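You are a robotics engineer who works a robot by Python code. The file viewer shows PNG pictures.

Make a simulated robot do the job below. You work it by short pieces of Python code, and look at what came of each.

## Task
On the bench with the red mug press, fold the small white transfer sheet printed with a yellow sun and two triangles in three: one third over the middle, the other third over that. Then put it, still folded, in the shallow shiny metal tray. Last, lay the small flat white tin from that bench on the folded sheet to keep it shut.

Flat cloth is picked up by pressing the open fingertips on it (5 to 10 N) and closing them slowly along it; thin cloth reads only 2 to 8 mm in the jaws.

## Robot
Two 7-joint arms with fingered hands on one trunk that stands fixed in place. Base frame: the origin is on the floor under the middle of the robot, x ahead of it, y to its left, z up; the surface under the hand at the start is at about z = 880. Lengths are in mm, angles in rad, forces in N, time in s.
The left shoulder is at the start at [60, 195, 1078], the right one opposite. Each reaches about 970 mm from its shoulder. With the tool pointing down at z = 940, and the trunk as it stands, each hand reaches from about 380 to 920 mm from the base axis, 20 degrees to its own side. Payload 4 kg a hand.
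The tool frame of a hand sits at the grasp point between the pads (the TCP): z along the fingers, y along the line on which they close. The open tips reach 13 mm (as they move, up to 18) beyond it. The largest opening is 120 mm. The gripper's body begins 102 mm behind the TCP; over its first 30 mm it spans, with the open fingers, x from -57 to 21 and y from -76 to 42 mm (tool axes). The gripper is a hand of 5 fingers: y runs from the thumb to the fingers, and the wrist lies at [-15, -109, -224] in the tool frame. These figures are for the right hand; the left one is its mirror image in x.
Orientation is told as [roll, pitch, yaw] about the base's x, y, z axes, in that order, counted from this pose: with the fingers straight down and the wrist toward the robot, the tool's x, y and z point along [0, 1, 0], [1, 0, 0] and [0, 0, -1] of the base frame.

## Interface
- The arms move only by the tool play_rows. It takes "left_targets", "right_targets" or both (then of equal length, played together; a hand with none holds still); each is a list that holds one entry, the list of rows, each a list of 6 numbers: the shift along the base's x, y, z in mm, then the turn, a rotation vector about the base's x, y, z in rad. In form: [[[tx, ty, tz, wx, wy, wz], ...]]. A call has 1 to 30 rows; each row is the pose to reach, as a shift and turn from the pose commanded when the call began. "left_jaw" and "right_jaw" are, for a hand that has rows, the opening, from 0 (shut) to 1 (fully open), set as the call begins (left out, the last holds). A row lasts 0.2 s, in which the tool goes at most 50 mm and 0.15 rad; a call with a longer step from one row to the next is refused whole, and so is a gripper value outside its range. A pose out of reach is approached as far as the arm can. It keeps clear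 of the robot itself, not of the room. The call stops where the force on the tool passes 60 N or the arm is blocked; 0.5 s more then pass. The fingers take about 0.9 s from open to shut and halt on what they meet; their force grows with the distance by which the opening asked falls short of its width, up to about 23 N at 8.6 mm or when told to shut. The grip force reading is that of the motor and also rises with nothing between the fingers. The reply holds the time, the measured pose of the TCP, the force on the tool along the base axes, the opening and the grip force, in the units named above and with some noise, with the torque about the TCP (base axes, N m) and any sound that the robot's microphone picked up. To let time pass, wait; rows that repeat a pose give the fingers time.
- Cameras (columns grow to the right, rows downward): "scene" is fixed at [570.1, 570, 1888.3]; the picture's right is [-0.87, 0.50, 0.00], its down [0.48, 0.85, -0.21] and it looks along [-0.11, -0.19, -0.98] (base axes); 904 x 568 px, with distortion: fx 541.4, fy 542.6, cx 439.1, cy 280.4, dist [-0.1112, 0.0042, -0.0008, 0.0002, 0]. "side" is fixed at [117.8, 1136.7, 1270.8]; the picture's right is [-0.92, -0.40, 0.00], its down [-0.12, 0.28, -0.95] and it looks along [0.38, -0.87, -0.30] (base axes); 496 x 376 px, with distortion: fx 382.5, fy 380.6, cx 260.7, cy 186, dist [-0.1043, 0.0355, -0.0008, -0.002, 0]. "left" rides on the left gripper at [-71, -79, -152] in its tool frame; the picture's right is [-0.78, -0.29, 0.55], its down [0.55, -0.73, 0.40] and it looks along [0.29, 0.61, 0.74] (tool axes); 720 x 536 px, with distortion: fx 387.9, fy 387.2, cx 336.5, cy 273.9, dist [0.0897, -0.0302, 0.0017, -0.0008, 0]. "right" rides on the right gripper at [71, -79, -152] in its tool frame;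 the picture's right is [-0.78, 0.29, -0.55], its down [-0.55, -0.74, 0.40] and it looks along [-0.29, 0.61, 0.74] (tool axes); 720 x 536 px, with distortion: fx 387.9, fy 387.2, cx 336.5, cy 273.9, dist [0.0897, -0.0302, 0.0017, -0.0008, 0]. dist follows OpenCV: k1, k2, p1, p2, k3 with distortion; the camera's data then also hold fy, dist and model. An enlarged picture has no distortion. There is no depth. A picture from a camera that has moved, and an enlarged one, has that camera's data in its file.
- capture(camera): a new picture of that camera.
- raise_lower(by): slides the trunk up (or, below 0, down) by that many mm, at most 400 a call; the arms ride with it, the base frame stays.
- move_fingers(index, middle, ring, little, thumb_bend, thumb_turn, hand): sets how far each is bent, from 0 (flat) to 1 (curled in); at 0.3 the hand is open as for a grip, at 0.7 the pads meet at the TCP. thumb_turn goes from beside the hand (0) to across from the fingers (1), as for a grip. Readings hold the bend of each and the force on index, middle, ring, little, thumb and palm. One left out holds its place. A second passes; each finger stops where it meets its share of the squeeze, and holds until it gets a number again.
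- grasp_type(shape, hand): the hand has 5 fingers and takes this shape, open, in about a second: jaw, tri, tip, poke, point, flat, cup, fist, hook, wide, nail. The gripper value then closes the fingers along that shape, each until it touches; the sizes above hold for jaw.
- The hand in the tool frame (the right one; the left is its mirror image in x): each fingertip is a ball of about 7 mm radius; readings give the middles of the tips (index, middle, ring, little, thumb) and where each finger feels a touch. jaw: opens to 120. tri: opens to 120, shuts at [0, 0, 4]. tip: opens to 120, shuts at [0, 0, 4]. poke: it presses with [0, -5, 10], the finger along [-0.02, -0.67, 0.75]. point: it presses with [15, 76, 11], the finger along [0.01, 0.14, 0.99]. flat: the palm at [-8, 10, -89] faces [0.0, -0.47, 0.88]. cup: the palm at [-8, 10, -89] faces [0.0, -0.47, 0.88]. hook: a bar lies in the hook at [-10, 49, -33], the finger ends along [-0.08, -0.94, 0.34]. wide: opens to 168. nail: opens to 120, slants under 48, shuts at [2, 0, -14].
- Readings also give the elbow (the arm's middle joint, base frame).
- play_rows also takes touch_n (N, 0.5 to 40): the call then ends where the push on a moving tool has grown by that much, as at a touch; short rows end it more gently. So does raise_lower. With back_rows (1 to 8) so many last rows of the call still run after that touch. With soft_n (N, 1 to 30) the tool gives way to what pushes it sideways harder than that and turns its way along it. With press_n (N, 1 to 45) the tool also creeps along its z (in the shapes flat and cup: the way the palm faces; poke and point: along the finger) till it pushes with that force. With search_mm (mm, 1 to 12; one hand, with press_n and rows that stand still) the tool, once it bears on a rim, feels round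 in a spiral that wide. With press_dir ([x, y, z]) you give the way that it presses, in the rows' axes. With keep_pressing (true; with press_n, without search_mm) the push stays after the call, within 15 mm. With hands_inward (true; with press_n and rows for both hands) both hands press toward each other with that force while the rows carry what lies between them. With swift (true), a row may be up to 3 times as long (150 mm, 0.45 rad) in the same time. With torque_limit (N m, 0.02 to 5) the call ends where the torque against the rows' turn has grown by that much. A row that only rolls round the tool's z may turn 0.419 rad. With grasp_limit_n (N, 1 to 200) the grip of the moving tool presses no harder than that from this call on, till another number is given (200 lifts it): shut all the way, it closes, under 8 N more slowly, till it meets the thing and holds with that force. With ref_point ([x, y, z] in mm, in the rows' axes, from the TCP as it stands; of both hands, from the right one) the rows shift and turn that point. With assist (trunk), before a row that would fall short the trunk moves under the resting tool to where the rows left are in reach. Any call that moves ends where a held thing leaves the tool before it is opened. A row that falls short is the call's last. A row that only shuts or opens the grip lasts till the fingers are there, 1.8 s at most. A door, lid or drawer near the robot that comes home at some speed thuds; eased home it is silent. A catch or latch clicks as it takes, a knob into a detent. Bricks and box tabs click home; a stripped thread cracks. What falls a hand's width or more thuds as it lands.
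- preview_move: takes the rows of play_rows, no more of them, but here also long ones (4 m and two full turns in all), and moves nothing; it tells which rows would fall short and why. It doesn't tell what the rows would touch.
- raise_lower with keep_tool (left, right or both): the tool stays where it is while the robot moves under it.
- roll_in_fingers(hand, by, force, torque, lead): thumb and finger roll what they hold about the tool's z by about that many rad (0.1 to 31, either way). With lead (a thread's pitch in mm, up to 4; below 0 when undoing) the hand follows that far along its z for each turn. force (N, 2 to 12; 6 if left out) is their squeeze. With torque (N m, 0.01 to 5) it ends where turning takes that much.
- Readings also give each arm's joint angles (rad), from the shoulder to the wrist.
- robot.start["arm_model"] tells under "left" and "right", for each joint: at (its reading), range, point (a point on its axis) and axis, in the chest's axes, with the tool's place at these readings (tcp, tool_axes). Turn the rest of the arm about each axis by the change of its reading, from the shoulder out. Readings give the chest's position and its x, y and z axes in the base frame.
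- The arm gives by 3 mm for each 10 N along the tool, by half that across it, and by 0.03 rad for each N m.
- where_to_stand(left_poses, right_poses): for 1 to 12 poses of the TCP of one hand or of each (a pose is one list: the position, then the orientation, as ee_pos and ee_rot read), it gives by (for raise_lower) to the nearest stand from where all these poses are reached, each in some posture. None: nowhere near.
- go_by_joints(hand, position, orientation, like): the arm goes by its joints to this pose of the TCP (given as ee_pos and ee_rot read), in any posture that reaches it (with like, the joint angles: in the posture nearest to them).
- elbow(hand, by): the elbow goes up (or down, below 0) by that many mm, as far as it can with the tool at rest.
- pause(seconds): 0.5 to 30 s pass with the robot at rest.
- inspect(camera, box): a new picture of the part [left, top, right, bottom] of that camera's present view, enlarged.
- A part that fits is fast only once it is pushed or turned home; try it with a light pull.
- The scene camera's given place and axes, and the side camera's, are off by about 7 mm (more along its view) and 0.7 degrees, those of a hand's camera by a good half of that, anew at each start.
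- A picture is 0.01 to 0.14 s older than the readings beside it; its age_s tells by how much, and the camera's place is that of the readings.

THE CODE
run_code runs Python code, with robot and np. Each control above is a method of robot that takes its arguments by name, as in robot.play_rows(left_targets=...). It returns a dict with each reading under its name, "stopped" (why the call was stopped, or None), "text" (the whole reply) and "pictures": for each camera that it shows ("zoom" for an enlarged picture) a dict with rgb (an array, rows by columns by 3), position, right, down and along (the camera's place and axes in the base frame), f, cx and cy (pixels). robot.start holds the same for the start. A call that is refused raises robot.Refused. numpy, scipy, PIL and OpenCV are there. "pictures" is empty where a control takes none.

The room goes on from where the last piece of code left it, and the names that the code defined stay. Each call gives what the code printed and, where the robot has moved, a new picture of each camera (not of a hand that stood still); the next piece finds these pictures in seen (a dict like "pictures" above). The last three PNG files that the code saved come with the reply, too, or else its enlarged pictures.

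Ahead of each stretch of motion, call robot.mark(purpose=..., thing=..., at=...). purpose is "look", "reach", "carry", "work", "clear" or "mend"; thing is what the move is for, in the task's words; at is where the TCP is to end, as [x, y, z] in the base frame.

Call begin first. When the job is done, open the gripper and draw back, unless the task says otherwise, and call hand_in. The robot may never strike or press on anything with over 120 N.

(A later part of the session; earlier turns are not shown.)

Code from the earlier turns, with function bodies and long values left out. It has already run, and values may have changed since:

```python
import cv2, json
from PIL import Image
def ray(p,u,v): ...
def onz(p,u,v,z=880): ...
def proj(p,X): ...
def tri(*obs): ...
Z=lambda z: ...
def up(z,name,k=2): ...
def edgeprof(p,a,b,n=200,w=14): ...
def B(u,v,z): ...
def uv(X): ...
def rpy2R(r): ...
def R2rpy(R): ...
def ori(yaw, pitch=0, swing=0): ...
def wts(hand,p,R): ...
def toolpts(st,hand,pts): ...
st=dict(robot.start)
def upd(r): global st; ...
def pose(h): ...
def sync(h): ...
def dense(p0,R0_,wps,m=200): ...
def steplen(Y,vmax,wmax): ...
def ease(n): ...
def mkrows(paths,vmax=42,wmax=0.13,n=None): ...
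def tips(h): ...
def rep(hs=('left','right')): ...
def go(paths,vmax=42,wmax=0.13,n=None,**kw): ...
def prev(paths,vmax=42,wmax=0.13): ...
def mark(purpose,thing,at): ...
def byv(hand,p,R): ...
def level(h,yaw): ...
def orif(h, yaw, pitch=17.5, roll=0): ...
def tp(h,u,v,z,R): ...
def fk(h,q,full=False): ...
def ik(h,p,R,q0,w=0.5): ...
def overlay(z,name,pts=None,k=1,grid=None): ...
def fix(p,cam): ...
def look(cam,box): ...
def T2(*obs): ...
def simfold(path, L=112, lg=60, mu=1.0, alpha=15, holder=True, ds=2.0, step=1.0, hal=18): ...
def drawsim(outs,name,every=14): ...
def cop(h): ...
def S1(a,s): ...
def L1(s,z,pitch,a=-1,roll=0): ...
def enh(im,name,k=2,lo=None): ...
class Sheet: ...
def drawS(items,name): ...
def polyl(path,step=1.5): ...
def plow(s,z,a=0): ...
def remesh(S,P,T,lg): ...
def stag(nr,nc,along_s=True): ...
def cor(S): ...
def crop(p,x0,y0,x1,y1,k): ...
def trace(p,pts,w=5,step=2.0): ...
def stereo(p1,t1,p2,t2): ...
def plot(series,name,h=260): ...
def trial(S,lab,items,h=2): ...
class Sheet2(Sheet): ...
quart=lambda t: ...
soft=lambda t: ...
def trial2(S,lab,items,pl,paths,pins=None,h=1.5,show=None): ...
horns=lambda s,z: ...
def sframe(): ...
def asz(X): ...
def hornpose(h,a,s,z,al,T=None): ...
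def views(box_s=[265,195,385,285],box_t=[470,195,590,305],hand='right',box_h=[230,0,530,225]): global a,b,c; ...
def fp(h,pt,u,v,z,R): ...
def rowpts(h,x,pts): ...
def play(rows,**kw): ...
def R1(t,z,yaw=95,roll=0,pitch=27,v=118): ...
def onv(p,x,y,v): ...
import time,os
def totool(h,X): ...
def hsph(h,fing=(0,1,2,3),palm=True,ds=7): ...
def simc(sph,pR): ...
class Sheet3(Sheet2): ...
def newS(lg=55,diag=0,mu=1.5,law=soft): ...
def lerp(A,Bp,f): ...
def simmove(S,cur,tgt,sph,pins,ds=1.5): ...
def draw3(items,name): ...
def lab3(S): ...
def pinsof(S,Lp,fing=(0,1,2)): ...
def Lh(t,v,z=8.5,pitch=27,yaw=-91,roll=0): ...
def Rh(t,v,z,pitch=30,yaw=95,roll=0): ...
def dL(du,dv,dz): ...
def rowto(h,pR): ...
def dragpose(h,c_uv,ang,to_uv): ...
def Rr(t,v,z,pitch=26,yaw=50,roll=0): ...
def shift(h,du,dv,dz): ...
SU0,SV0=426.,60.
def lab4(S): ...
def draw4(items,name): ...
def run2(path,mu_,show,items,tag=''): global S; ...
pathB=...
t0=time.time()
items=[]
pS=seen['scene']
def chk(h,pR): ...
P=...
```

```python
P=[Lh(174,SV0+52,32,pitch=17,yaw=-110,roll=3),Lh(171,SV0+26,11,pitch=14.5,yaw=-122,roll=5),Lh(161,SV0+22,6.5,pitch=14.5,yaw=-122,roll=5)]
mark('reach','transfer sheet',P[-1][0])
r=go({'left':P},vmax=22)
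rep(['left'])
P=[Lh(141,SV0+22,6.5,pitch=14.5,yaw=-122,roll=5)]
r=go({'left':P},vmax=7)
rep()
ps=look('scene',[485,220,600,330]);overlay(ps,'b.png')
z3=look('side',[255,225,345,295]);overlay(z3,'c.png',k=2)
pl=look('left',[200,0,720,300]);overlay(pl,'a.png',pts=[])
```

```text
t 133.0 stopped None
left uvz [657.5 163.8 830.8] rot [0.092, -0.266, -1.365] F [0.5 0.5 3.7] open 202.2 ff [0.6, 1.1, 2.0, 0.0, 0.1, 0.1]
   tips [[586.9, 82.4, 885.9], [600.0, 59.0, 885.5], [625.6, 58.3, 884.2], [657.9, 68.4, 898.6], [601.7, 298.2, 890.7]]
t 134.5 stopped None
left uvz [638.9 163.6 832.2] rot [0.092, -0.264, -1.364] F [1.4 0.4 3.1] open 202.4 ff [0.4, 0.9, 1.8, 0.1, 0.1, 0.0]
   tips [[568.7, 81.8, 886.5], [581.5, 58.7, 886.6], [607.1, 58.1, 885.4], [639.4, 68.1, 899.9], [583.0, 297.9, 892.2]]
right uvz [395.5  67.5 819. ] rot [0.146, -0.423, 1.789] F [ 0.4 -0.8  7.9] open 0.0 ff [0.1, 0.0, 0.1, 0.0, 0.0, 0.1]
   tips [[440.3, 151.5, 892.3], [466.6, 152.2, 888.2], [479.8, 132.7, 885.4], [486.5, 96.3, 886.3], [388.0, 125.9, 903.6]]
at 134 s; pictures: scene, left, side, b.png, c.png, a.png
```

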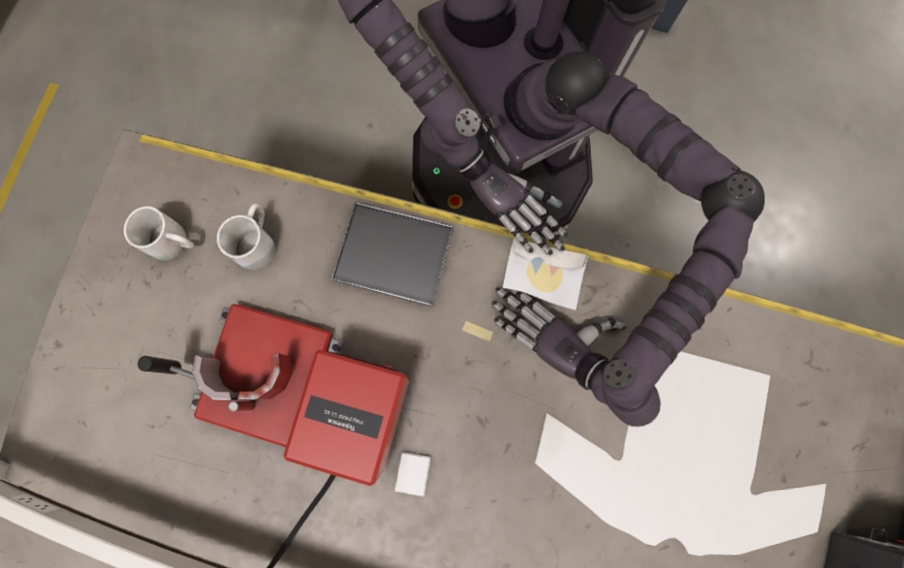

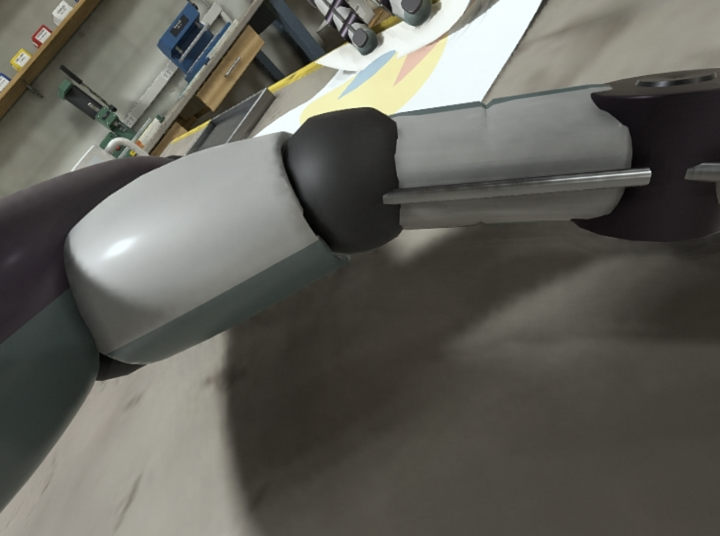

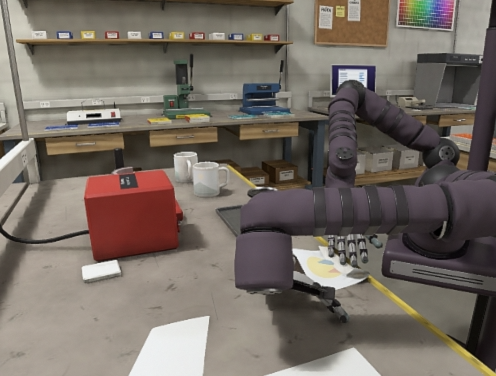

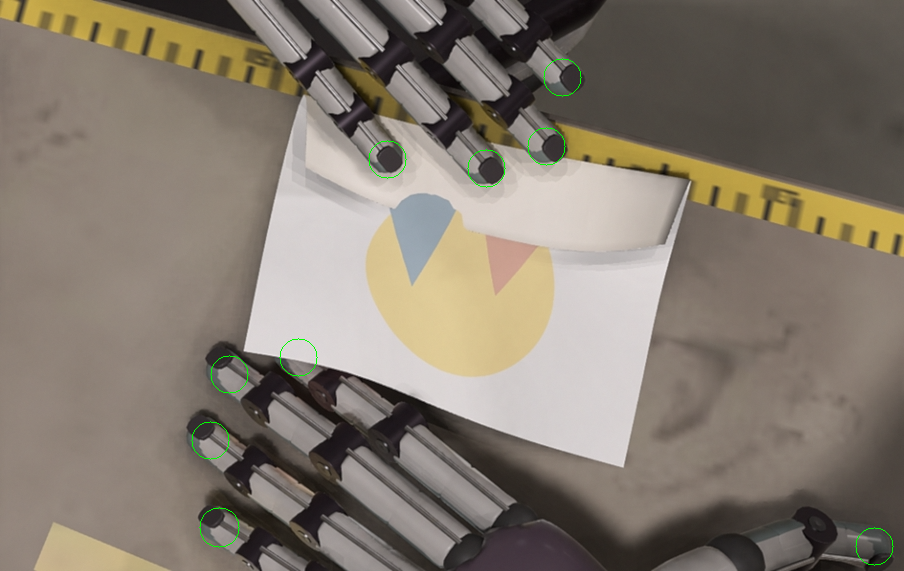

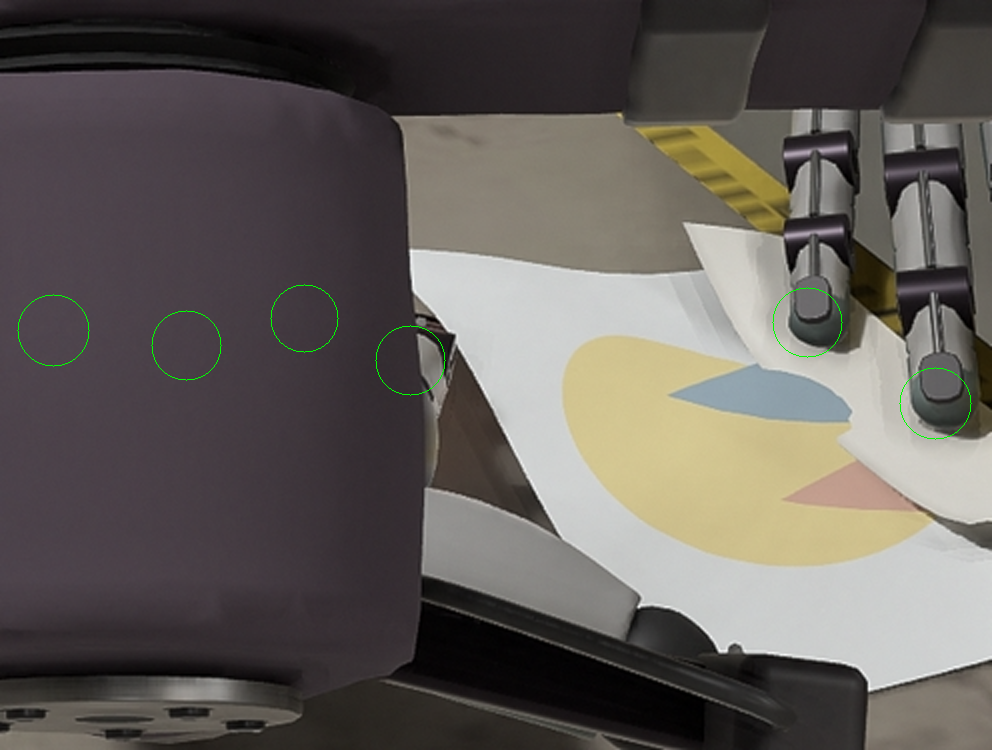

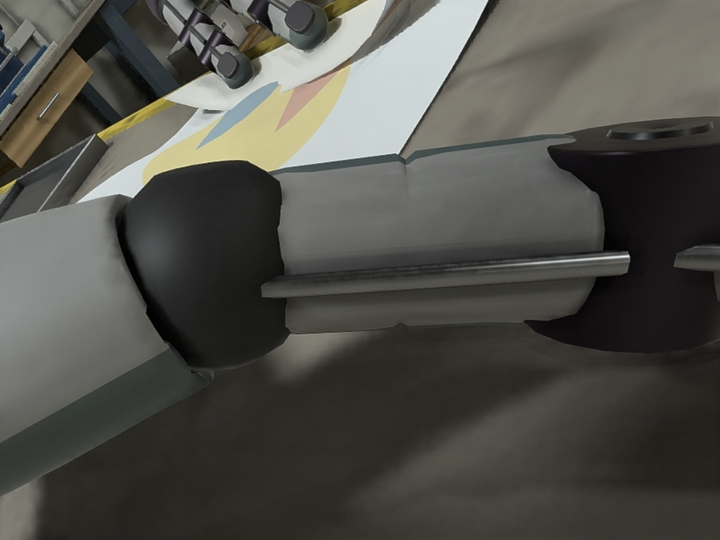

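```python
P=[Lh(139,SV0+30,12,pitch=16,yaw=-124,roll=5),Lh(138,SV0+55,15,pitch=19,yaw=-128,roll=5),Lh(138,SV0+85,16,pitch=21,yaw=-130,roll=5)]
mark('work','transfer sheet',P[-1][0])
r=go({'left':P},vmax=12,wmax=.05)
rep()
ps=look('scene',[485,220,600,330]);overlay(ps,'b.png')
pl=look('left',[200,0,720,300]);overlay(pl,'a.png',pts=[])
```

```text
t 136.4 stopped None
left uvz [640.7 210.8 829.1] rot [0.078, -0.356, -1.508] F [-0.3 -1.8  3.3] open 201.6 ff [0.0, 0.0, 0.0, 0.1, 3.6, 0.0]
   tips [[563.3, 144.0, 893.3], [572.1, 120.5, 893.8], [598.9, 115.8, 886.3], [632.1, 120.5, 903.1], [609.0, 356.1, 884.3]]
right uvz [394.8  68.3 819.8] rot [0.145, -0.422, 1.793] F [ 0.5 -0.1  7.4] open 0.0 ff [0.1, 0.0, 0.0, 0.0, 0.1, 0.1]
   tips [[439.3, 152.5, 893.0], [465.7, 153.4, 888.9], [478.9, 133.9, 886.1], [486.6, 96.9, 887.1], [387.1, 126.7, 904.3]]
at 136 s; pictures: scene, left, side, b.png, a.png
```

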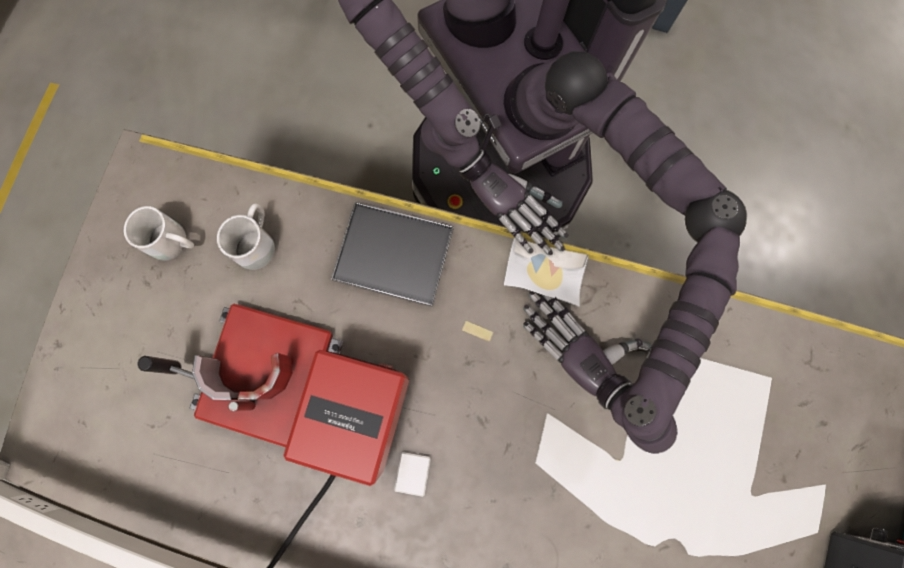

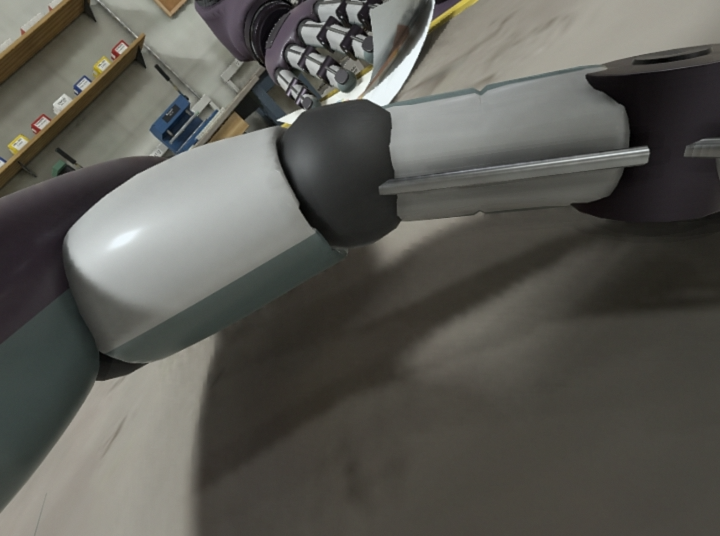

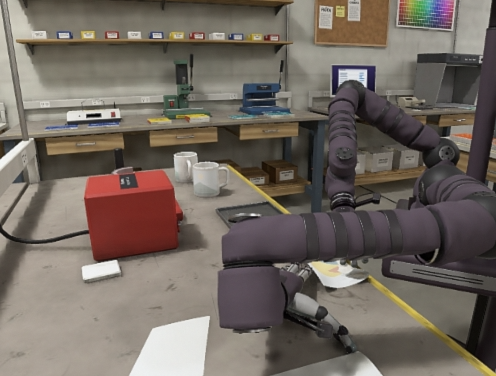

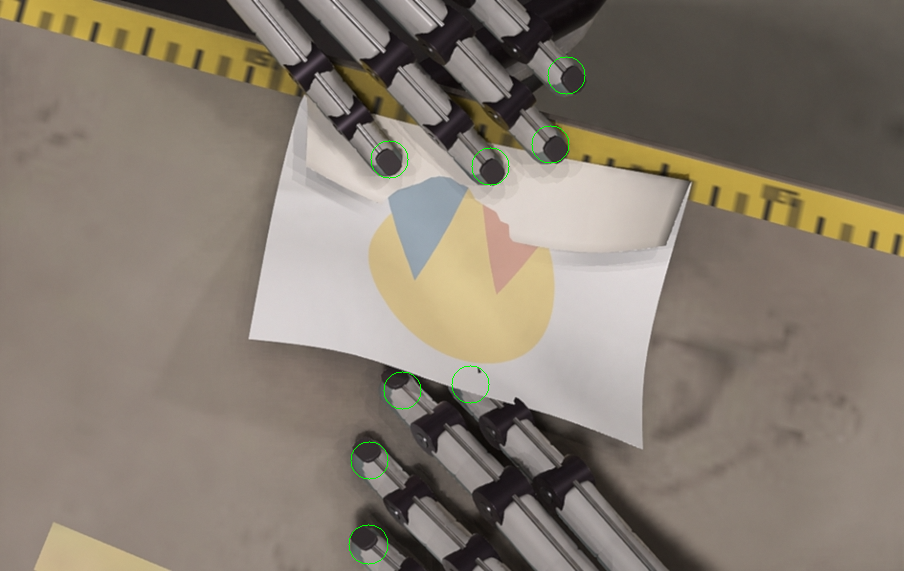

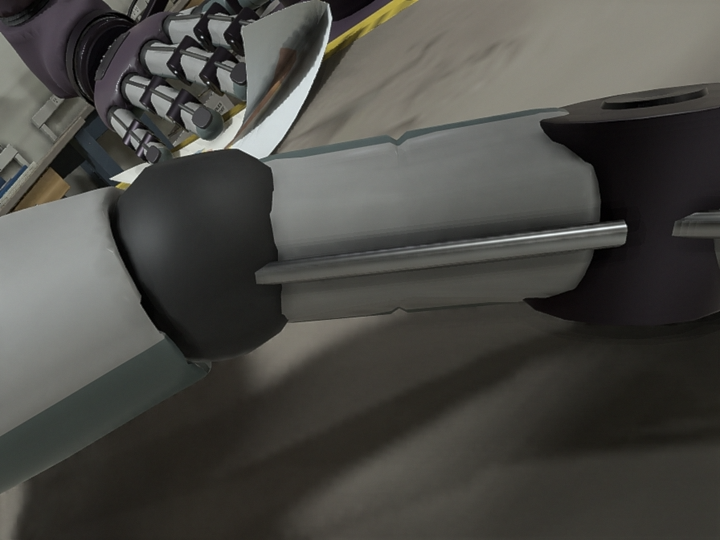

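```python
P=[Lh(137,SV0+86,21,pitch=18,yaw=-130,roll=1),Lh(136,SV0+104,24,pitch=18,yaw=-127,roll=0),Lh(133,SV0+116,28,pitch=19,yaw=-121,roll=0),Lh(118,SV0+117,42,pitch=23,yaw=-107),Lh(98,SV0+117,49,pitch=26,yaw=-97)]
mark('work','transfer sheet',P[-1][0])
r=go({'left':P},vmax=13,wmax=.06)
rep()
ps=look('scene',[485,220,600,320]);overlay(ps,'b.png',pts=[])
z3=look('side',[275,205,385,290]);overlay(z3,'c.png',k=2,pts=[])
pr=look('right',[300,60,600,285]);overlay(pr,'a.png',pts=[])
```

```text
t 139.9 stopped None
left uvz [547.1 270.  852.8] rot [-0.001, -0.46, -0.906] F [0.8 0.1 0.5] open 201.7 ff [0.0, 0.0, 0.0, 0.0, 0.0, 0.0]
   tips [[524.0, 178.5, 928.1], [544.2, 163.6, 928.2], [568.4, 173.2, 917.6], [595.1, 196.5, 930.1], [448.0, 380.3, 905.0]]
right uvz [394.5  68.4 819.8] rot [0.146, -0.422, 1.791] F [-0.6 -0.4  7. ] open 0.0 ff [0.0, 0.1, 0.1, 0.0, 0.0, 0.0]
   tips [[439.2, 152.5, 893.0], [465.5, 153.3, 888.9], [478.7, 133.8, 886.1], [486.3, 96.8, 887.0], [386.9, 126.8, 904.4]]
at 140 s; pictures: scene, left, side, b.png, c.png, a.png
```

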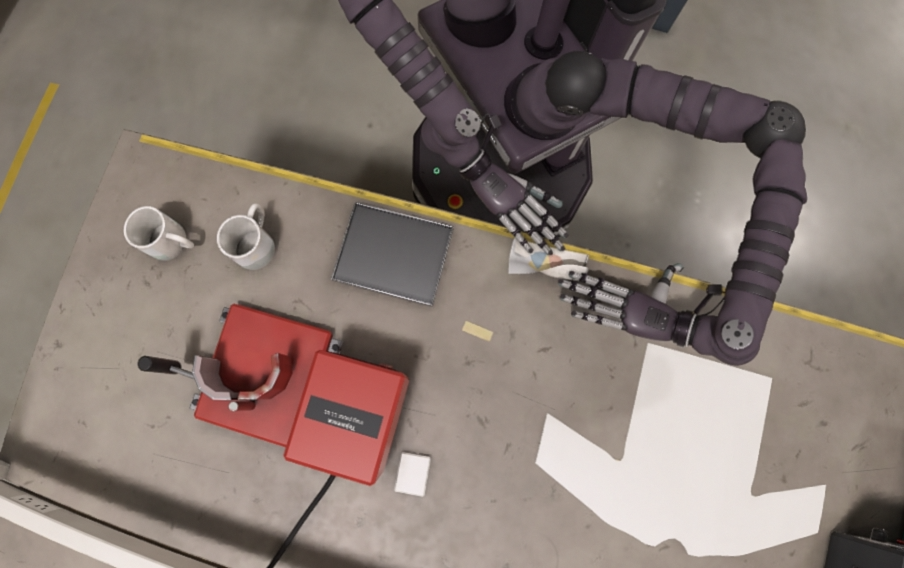

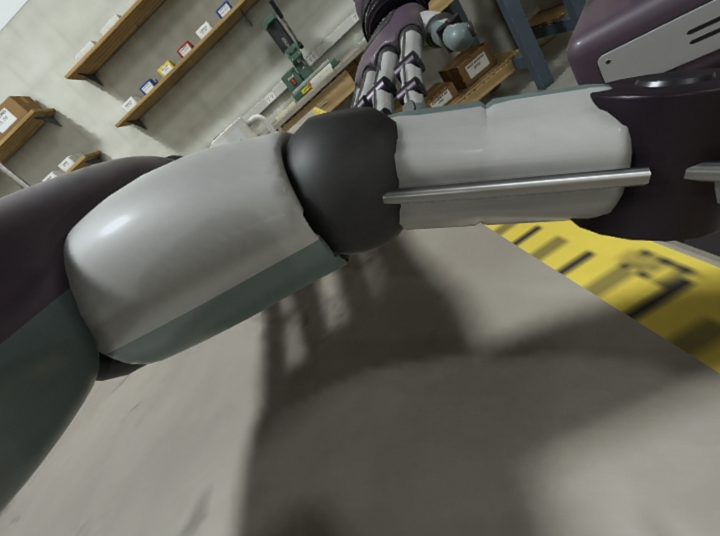

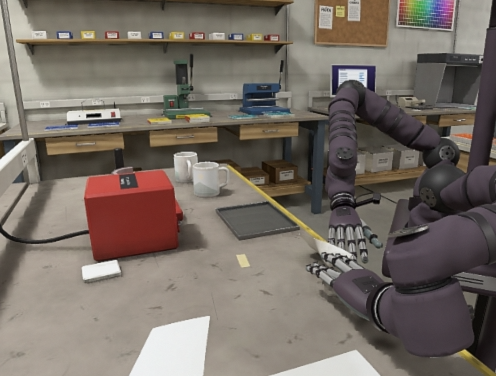

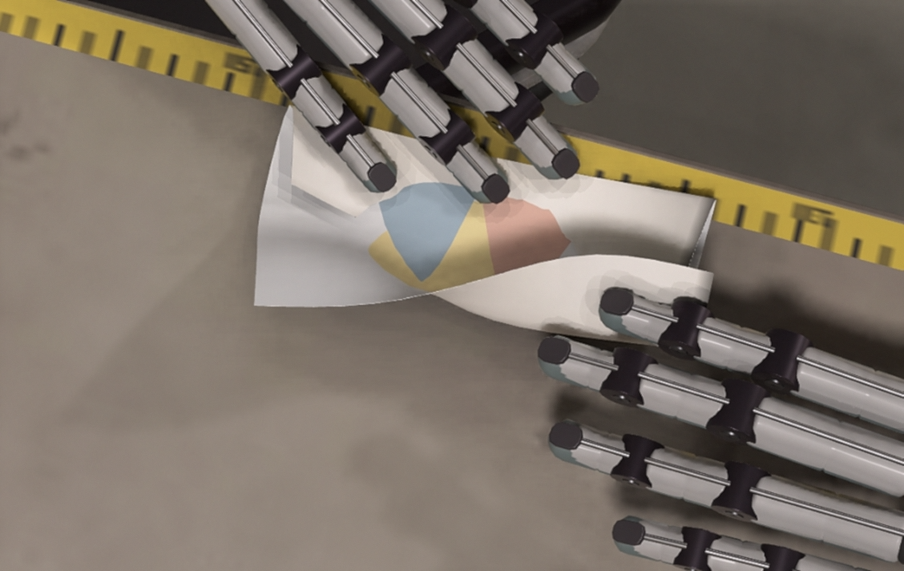

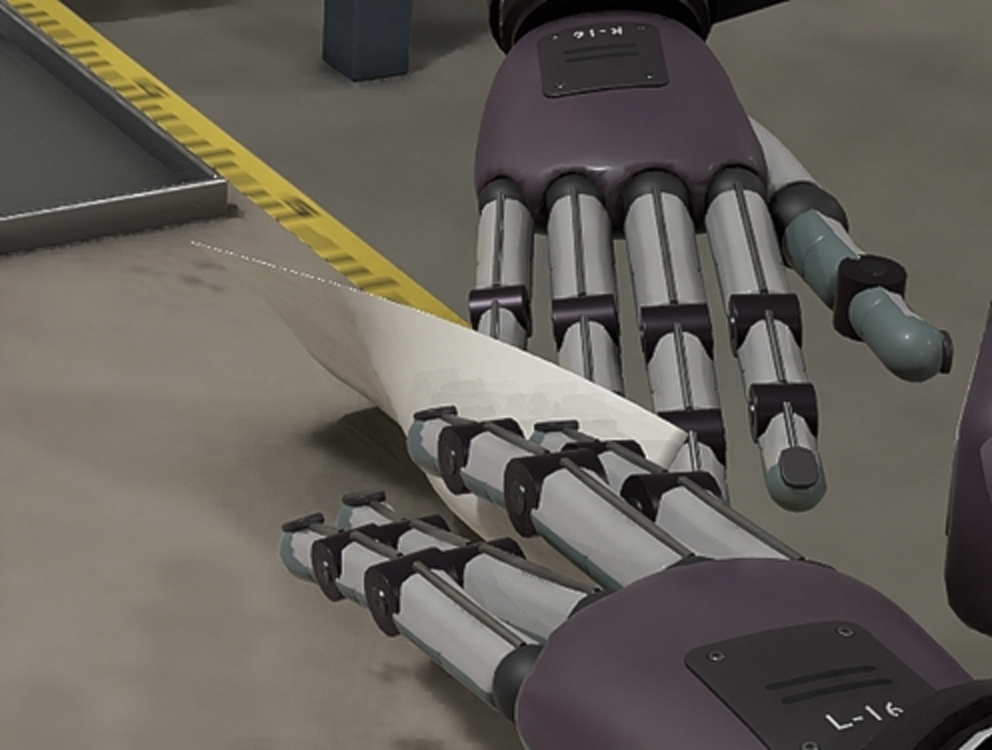

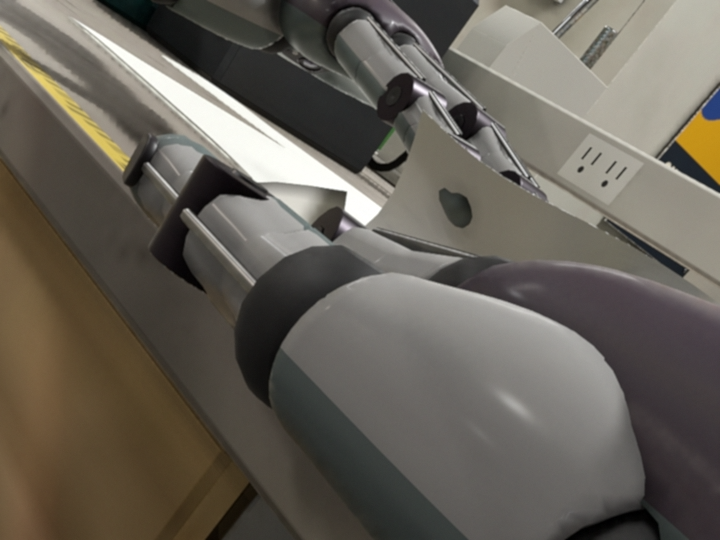

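```python
def ts_(X): return np.round([X[0]-SU0,X[1]-SV0,X[2]-880],1)
print('R',ts_(T2((ps,254,305),(z3,191/2,242/2))[0]),'L',ts_(T2((ps,713,272),(z3,688/2,432/2))[0]),ts_(T2((ps,713,272),(pr,416,106))[0]))
te=trace(ps,[(258,305),(340,305),(420,295),(480,279),(540,262),(600,254),(660,260),(710,271)],w=4)
tz=trace(z3,np.array([(195,243),(300,272),(400,305),(470,328),(540,358),(620,396),(685,430)])/2,w=2,step=1)
print([ts_(x).tolist() for x in stereo(ps,te[::20],z3,tz)])
print('back',[ts_(uv(onz(ps,*x,905))).tolist() for x in [(480,315),(540,332),(600,338)]])
```

```text
R [127.9   2.6  55.3] L [ 80.2 140.8  62.7] [ 82.6 139.3  63.6]
[[nan, nan, nan], [126.2, 15.7, 58.8], [123.6, 27.7, 61.7], [119.6, 39.6, 62.9], [114.3, 51.0, 64.1], [107.8, 62.1, 64.0], [101.0, 73.2, 63.5], [94.0, 84.5, 62.2], [87.9, 96.1, 61.4], [84.1, 108.2, 61.5], [82.5, 120.6, 62.5], [82.4, 132.8, 64.2]]
back [[104.4, 77.0, 25.0], [104.8, 97.3, 25.0], [101.6, 116.8, 25.0]]
at 140 s; pictures: none, as the robot has not moved
```

```python
P=[Lh(81,SV0+117,45,pitch=26,yaw=-93),Lh(70,SV0+117,34,pitch=25,yaw=-92,roll=3),Lh(67,SV0+117,22,pitch=23,yaw=-92,roll=5)]
mark('work','transfer sheet',P[-1][0])
r=go({'left':P},vmax=9,wmax=.06)
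rep()
ps=look('scene',[485,210,600,300]);overlay(ps,'b.png',pts=[])
z3=look('side',[285,210,385,290]);overlay(z3,'c.png',k=2,pts=[])
pr=look('right',[300,60,600,285]);overlay(pr,'a.png',pts=[])
```

```text
t 142.2 stopped None
left uvz [511.2 273.7 832.7] rot [0.096, -0.41, -0.859] F [-0.7 -0.3  3.7] open 203.4 ff [0.0, 0.1, 0.1, 0.0, 0.1, 0.1]
   tips [[488.9, 175.5, 907.8], [511.2, 163.4, 903.1], [535.2, 176.2, 895.6], [558.5, 201.1, 911.4], [398.4, 372.5, 879.4]]
right uvz [396.5  67.8 820.1] rot [0.14, -0.423, 1.793] F [0.8 2.2 8.4] open 0.0 ff [0.0, 0.0, 0.0, 0.0, 0.1, 0.1]
   tips [[440.8, 152.1, 893.3], [467.2, 152.8, 889.4], [480.9, 132.5, 886.8], [487.3, 97.0, 888.5], [388.5, 126.4, 904.5]]
at 142 s; pictures: scene, left, side, b.png, c.png, a.png
```

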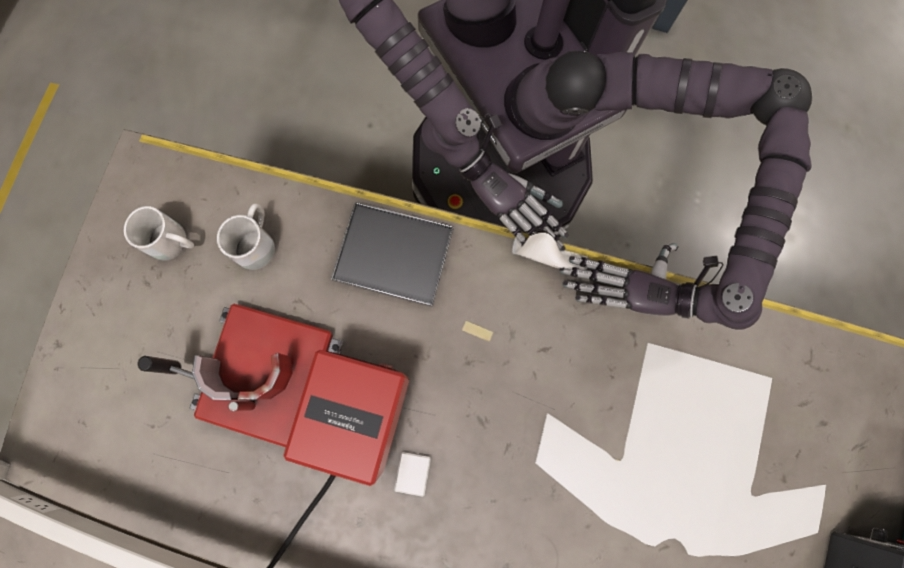

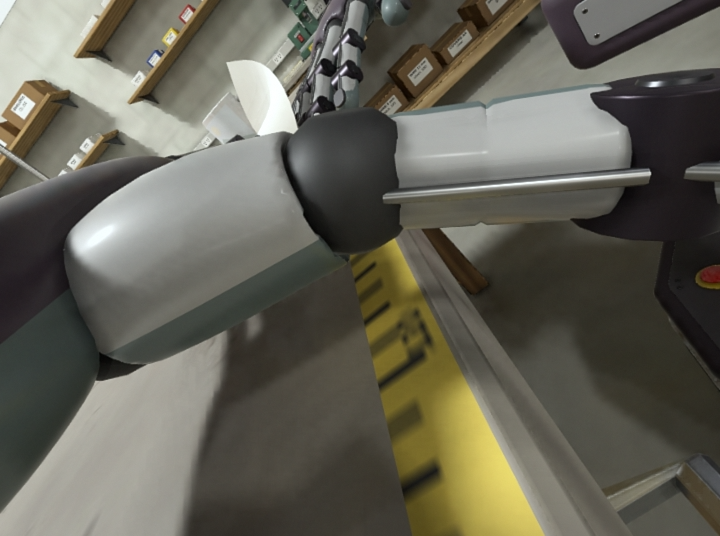

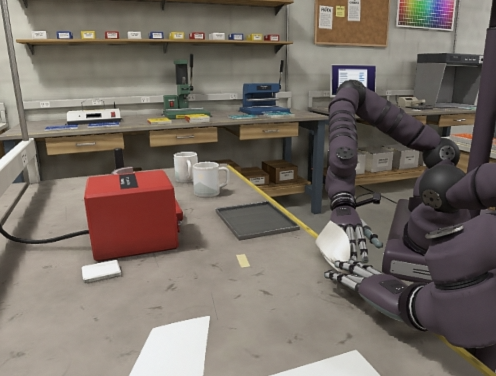

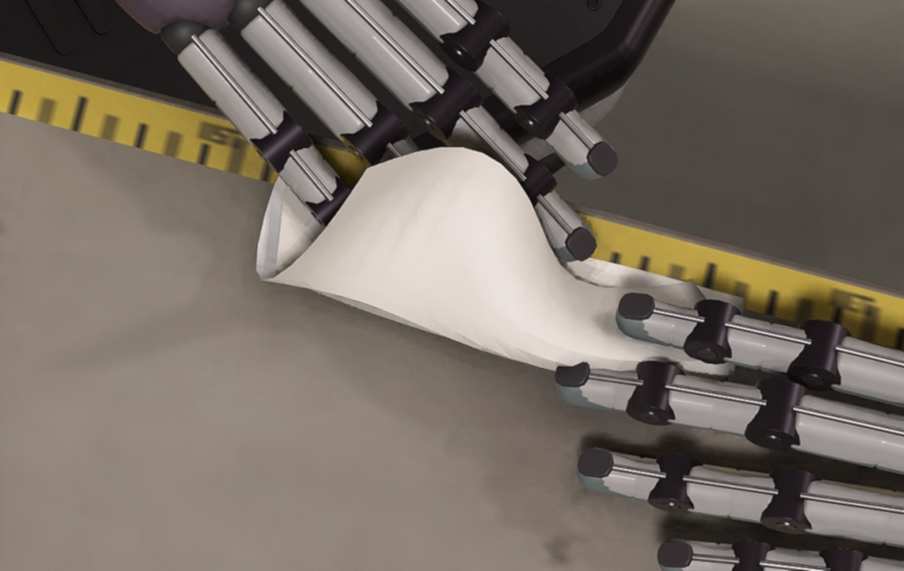

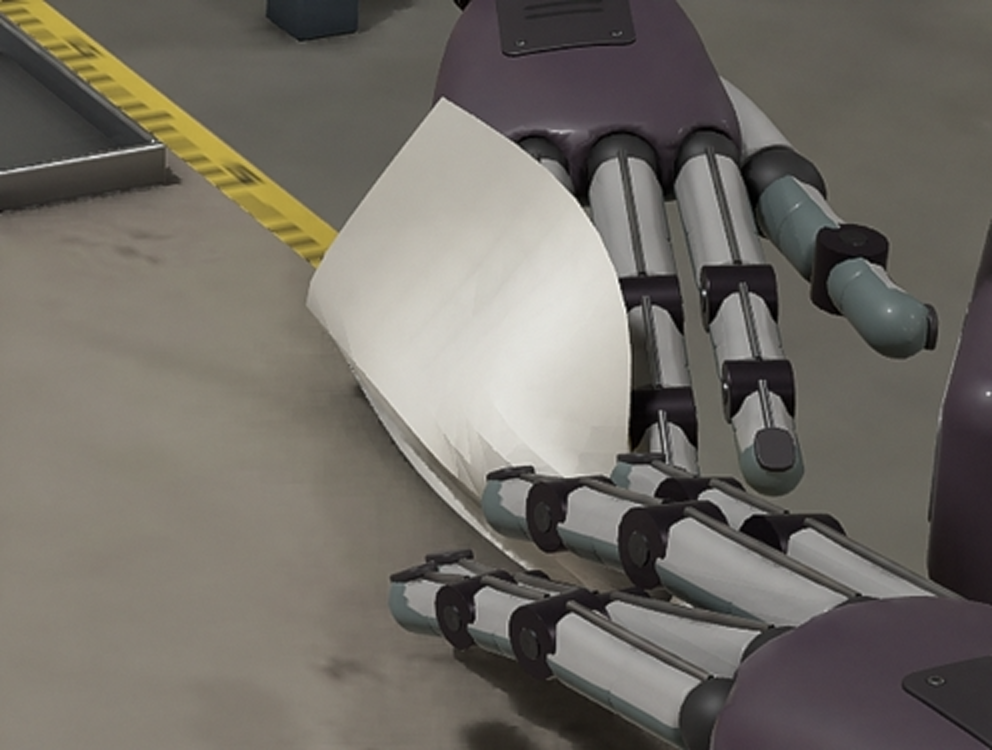

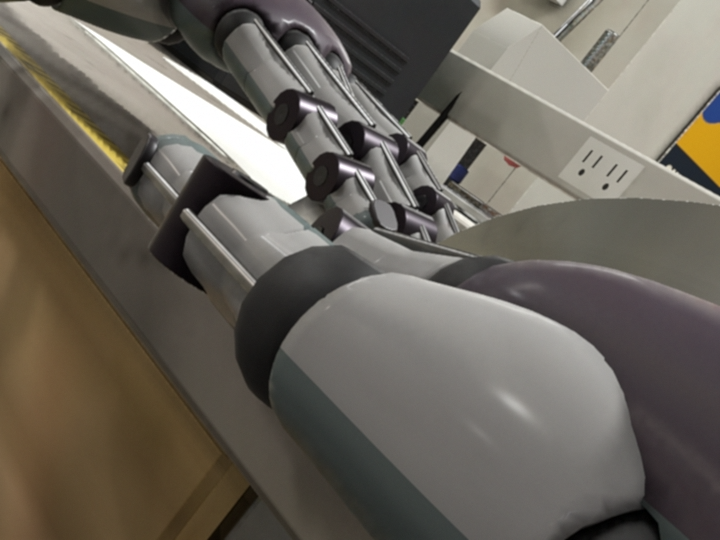

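```python
import time, inspect
rep(['left','right'])
```

```text
t 142.2 stopped None
left uvz [511.2 273.7 832.7] rot [0.096, -0.41, -0.859] F [-0.7 -0.3  3.7] open 203.4 ff [0.0, 0.1, 0.1, 0.0, 0.1, 0.1]
   tips [[488.9, 175.5, 907.8], [511.2, 163.4, 903.1], [535.2, 176.2, 895.6], [558.5, 201.1, 911.4], [398.4, 372.5, 879.4]]
right uvz [396.5  67.8 820.1] rot [0.14, -0.423, 1.793] F [0.8 2.2 8.4] open 0.0 ff [0.0, 0.0, 0.0, 0.0, 0.1, 0.1]
   tips [[440.8, 152.1, 893.3], [467.2, 152.8, 889.4], [480.9, 132.5, 886.8], [487.3, 97.0, 888.5], [388.5, 126.4, 904.5]]
at 142 s; pictures: none, as the robot has not moved
```

```python
views([285,200,395,290],[485,205,605,300],'right',[280,20,620,285])
```

```text
at 142 s; pictures: a.png, b.png, c.png
```

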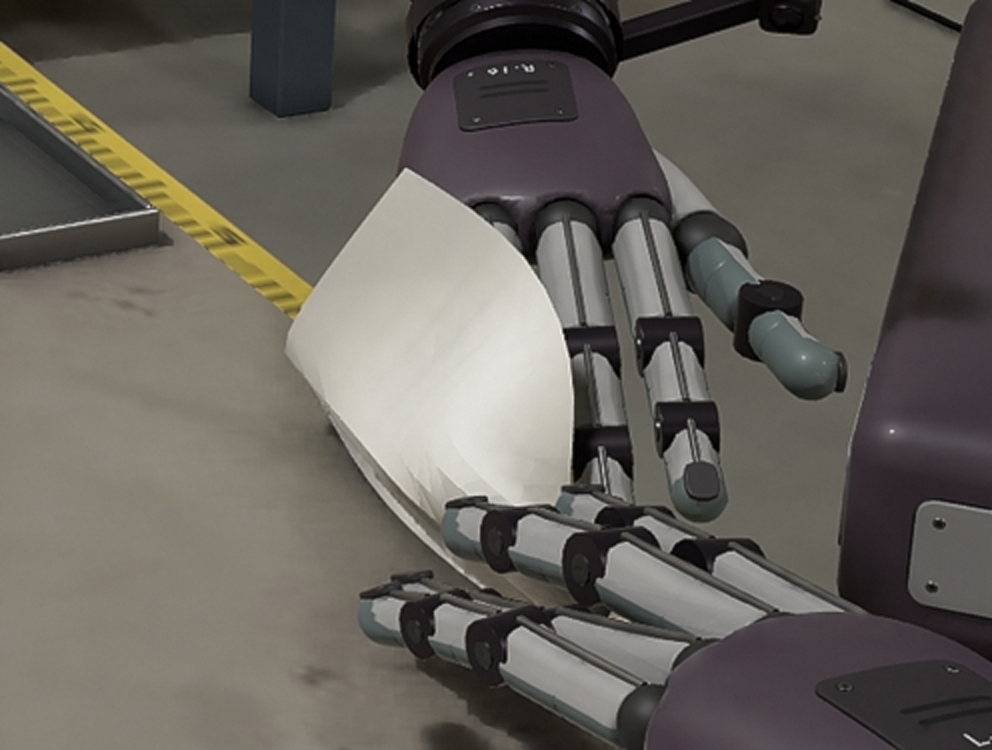

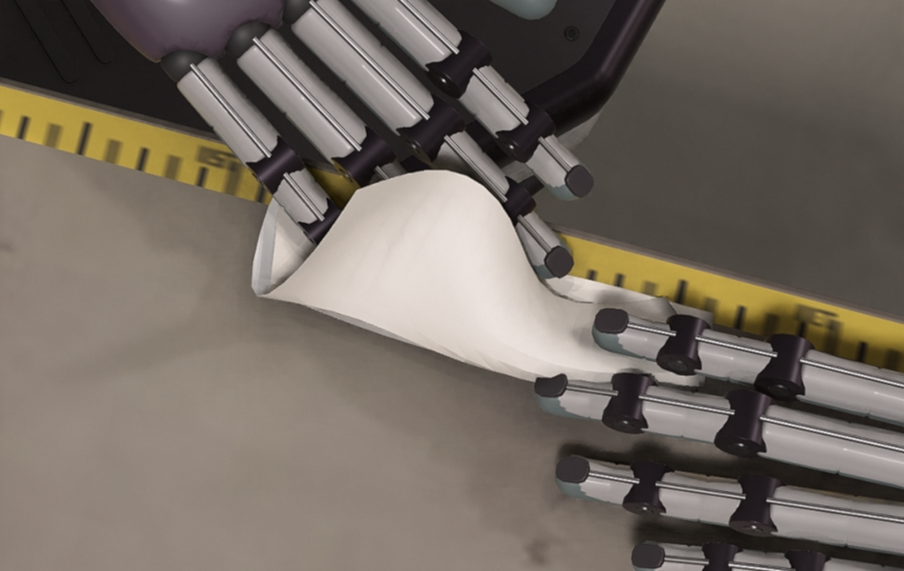

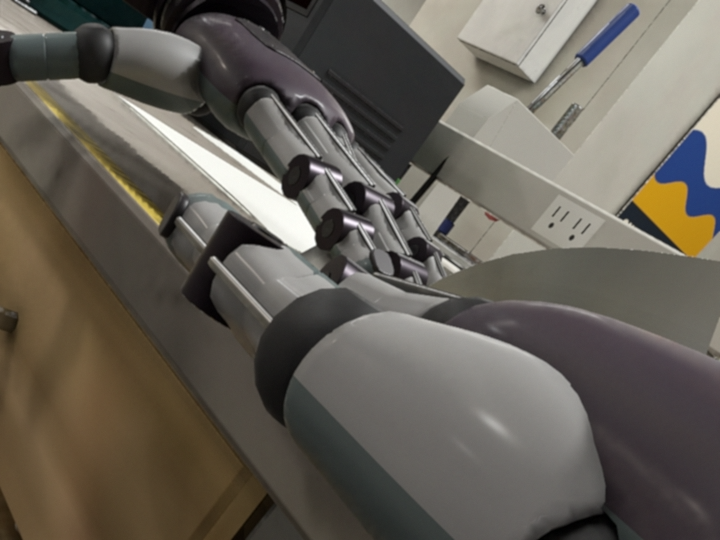

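```python
p=fix(robot.capture(camera='left')['pictures']['left'],'left') if 'fix' in globals() else None
Image.fromarray(p['rgb']).save('a.png')
s=robot.capture(camera='scene')['pictures']['scene'];Image.fromarray(s['rgb']).save('b.png')
s2=robot.capture(camera='side')['pictures']['side'];Image.fromarray(cv2.resize(s2['rgb'],None,fx=2,fy=2,interpolation=cv2.INTER_CUBIC)).save('c.png')
```

```text
at 142 s; pictures: a.png, b.png, c.png
```

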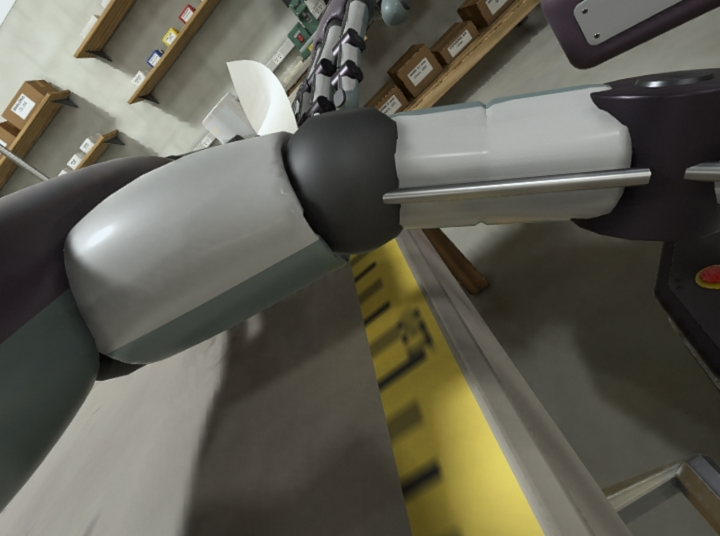

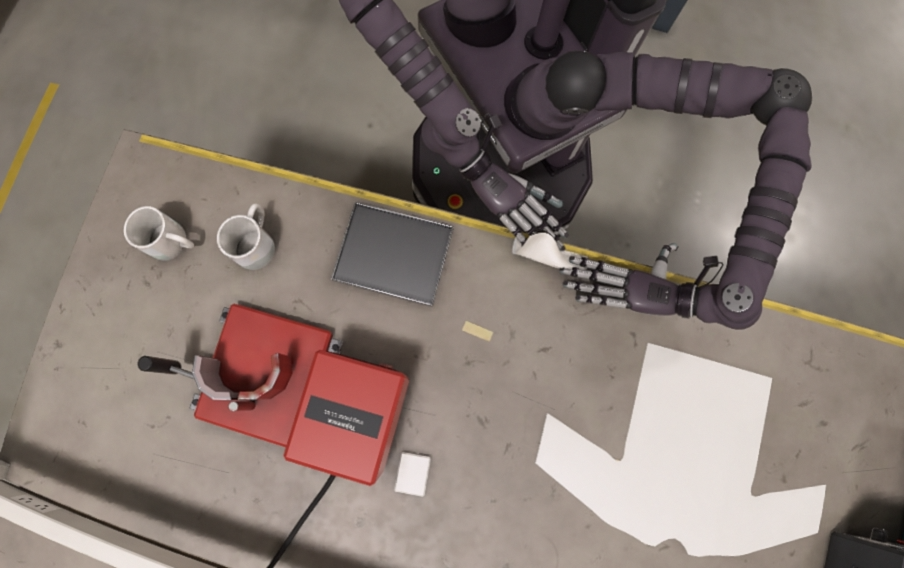

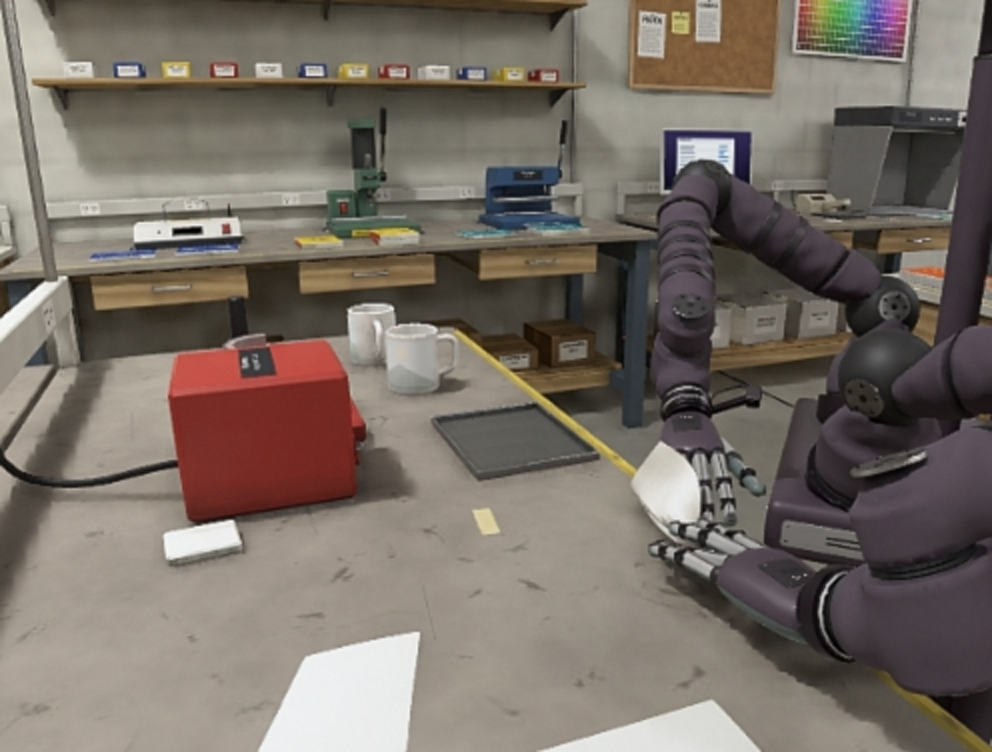

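```python
b=look('scene',[495,215,595,290]); a=look('side',[300,210,370,285])
def ovl(p,name,lines,k=1):
    im=cv2.resize(p['rgb'],None,fx=k,fy=k,interpolation=cv2.INTER_CUBIC).copy()
    for col,P in lines:
        q=np.array([(proj(p,B(*x))[0]+.5)*k-.5 for x in P])
        cv2.polylines(im,[np.round(q).astype(np.int32)],False,col,1,cv2.LINE_AA)
    Image.fromarray(im).save(name)
L=[((0,255,0),[(SU0+t,60,881),(SU0+t,210,881)]) for t in (37.5,93.75)]+[((0,255,0),[(SU0+37.5,v,881),(SU0+93.75,v,881)]) for v in (60,210)]
ovl(b,'b.png',L);ovl(a,'a.png',L,2)
print(a['rgb'].shape,b['rgb'].shape)
```

```text
(375, 496, 3) (571, 904, 3)
at 142 s; pictures: b.png, a.png
```

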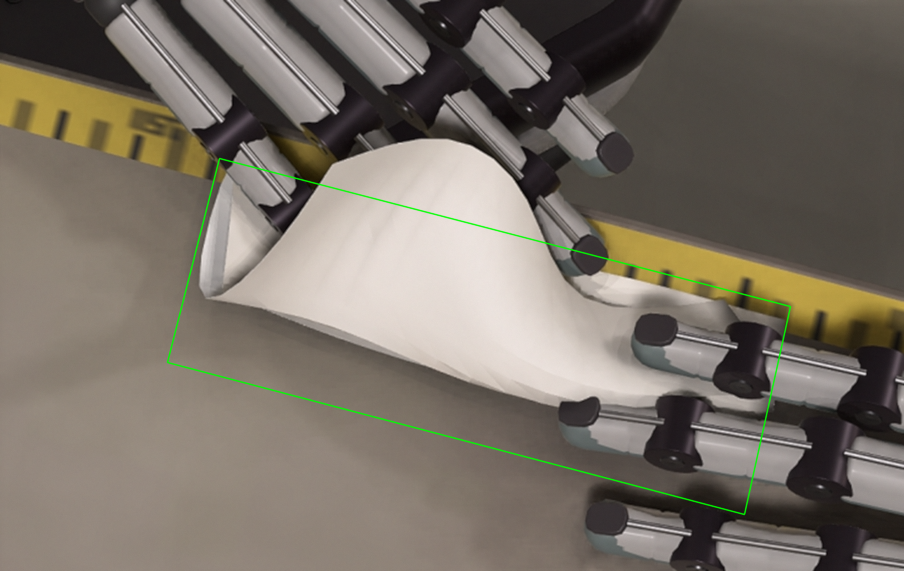

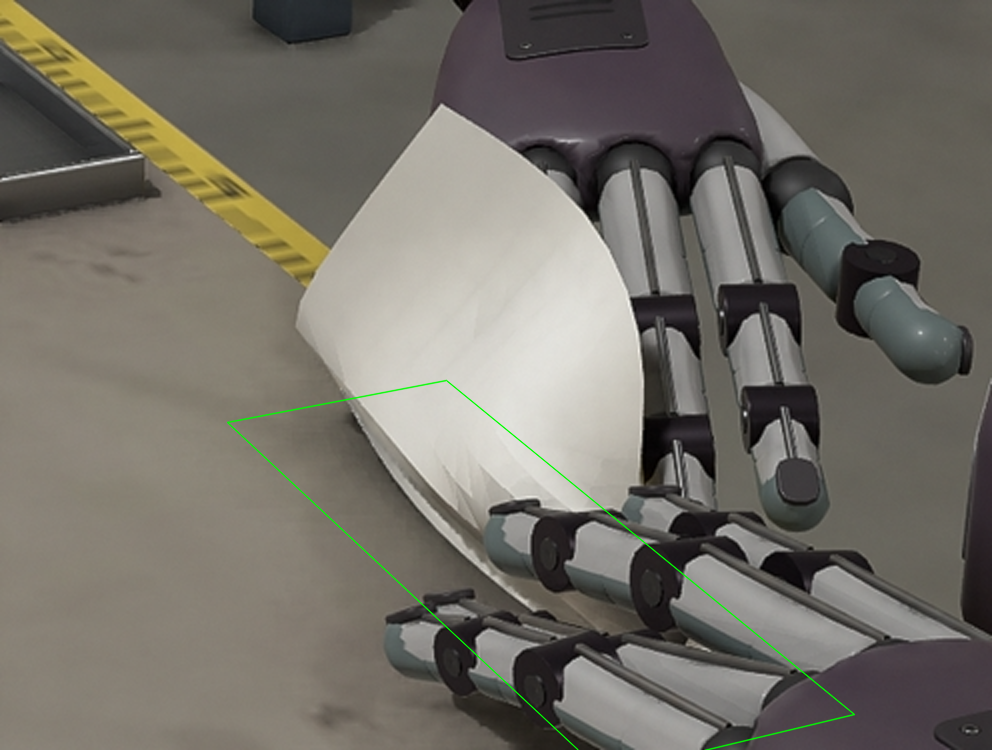

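```python
def tt(X): return np.round([X[0]-SU0,X[1]-SV0,X[2]-880],1)
A,e=T2((a,441/2,103/2),(b,333,165));print('A',tt(A),e)
Bk,e=T2((a,297/2,322/2),(b,207,297));print('Bk',tt(Bk),e,np.linalg.norm(A-Bk))
Bk2,e=T2((a,302/2,298/2),(b,232,288));print('Bk2',tt(Bk2),e,np.linalg.norm(A-Bk2))
for nm,(x,y) in dict(leftfold=(770,408),lc=(782,322),lc2=(728,299),mid=(560,403),m2=(480,380),edge=(600,303),edge2=(560,265)).items():
    print(nm,[tt(uv(onz(b,x,y,z))) for z in (882,895,910)])
print(cop('left'),uv(st['left_torque']),st['left_finger_touch'] if 'left_finger_touch' in st else [k for k in st if k.startswith('left')])
print(cop('right'))
```

```text
A [58.  22.2 80.9] [0.9, 0.9]
Bk [80.6  4.7 25. ] [1.0, 1.0] 62.785937254401276
Bk2 [80.6  9.  33.2] [0.5, 0.5] 54.372319332095664
leftfold [array([ 65.4, 150.5,   2. ]), array([ 69.4, 147.8,  15. ]), array([ 74. , 144.6,  30. ])]
lc [array([ 42.5, 148.8,   2. ]), array([ 46.8, 146.1,  15. ]), array([ 51.7, 143. ,  30. ])]
lc2 [array([ 40.1, 134.2,   2. ]), array([ 44.5, 131.7,  15. ]), array([ 49.5, 128.8,  30. ])]
mid [array([78.1, 98.8,  2. ]), array([82. , 96.7, 15. ]), array([86.4, 94.4, 30. ])]
m2 [array([77.6, 77.9,  2. ]), array([81.5, 76.1, 15. ]), array([85.9, 74. , 30. ])]
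edge [array([ 49.8, 102.9,   2. ]), array([ 54. , 100.8,  15. ]), array([58.9, 98.4, 30. ])]
edge2 [array([42.6, 90.9,  2. ]), array([46.9, 89. , 15. ]), array([51.9, 86.7, 30. ])]
(array([-0.7, -0.3,  3.7]), np.float64(483.0877085090148), np.float64(189.7683490763833)) [-0.3  0.1  0. ] ['left_ee_pos', 'left_ee_rot', 'left_wrist_force', 'left_torque', 'left_opening', 'left_gripper_force', 'left_shape', 'left_bend', 'left_finger forces', 'left_fingertips', 'left_joint angles', 'left_elbow', "left joints allow a turn about the tool's z of", 'left_mean force', 'left_still pressing with', 'left_touch']
(array([0.8, 2.2, 8.4]), np.float64(475.25741095471125), np.float64(129.74146744092457))
at 142 s; pictures: none, as the robot has not moved
```

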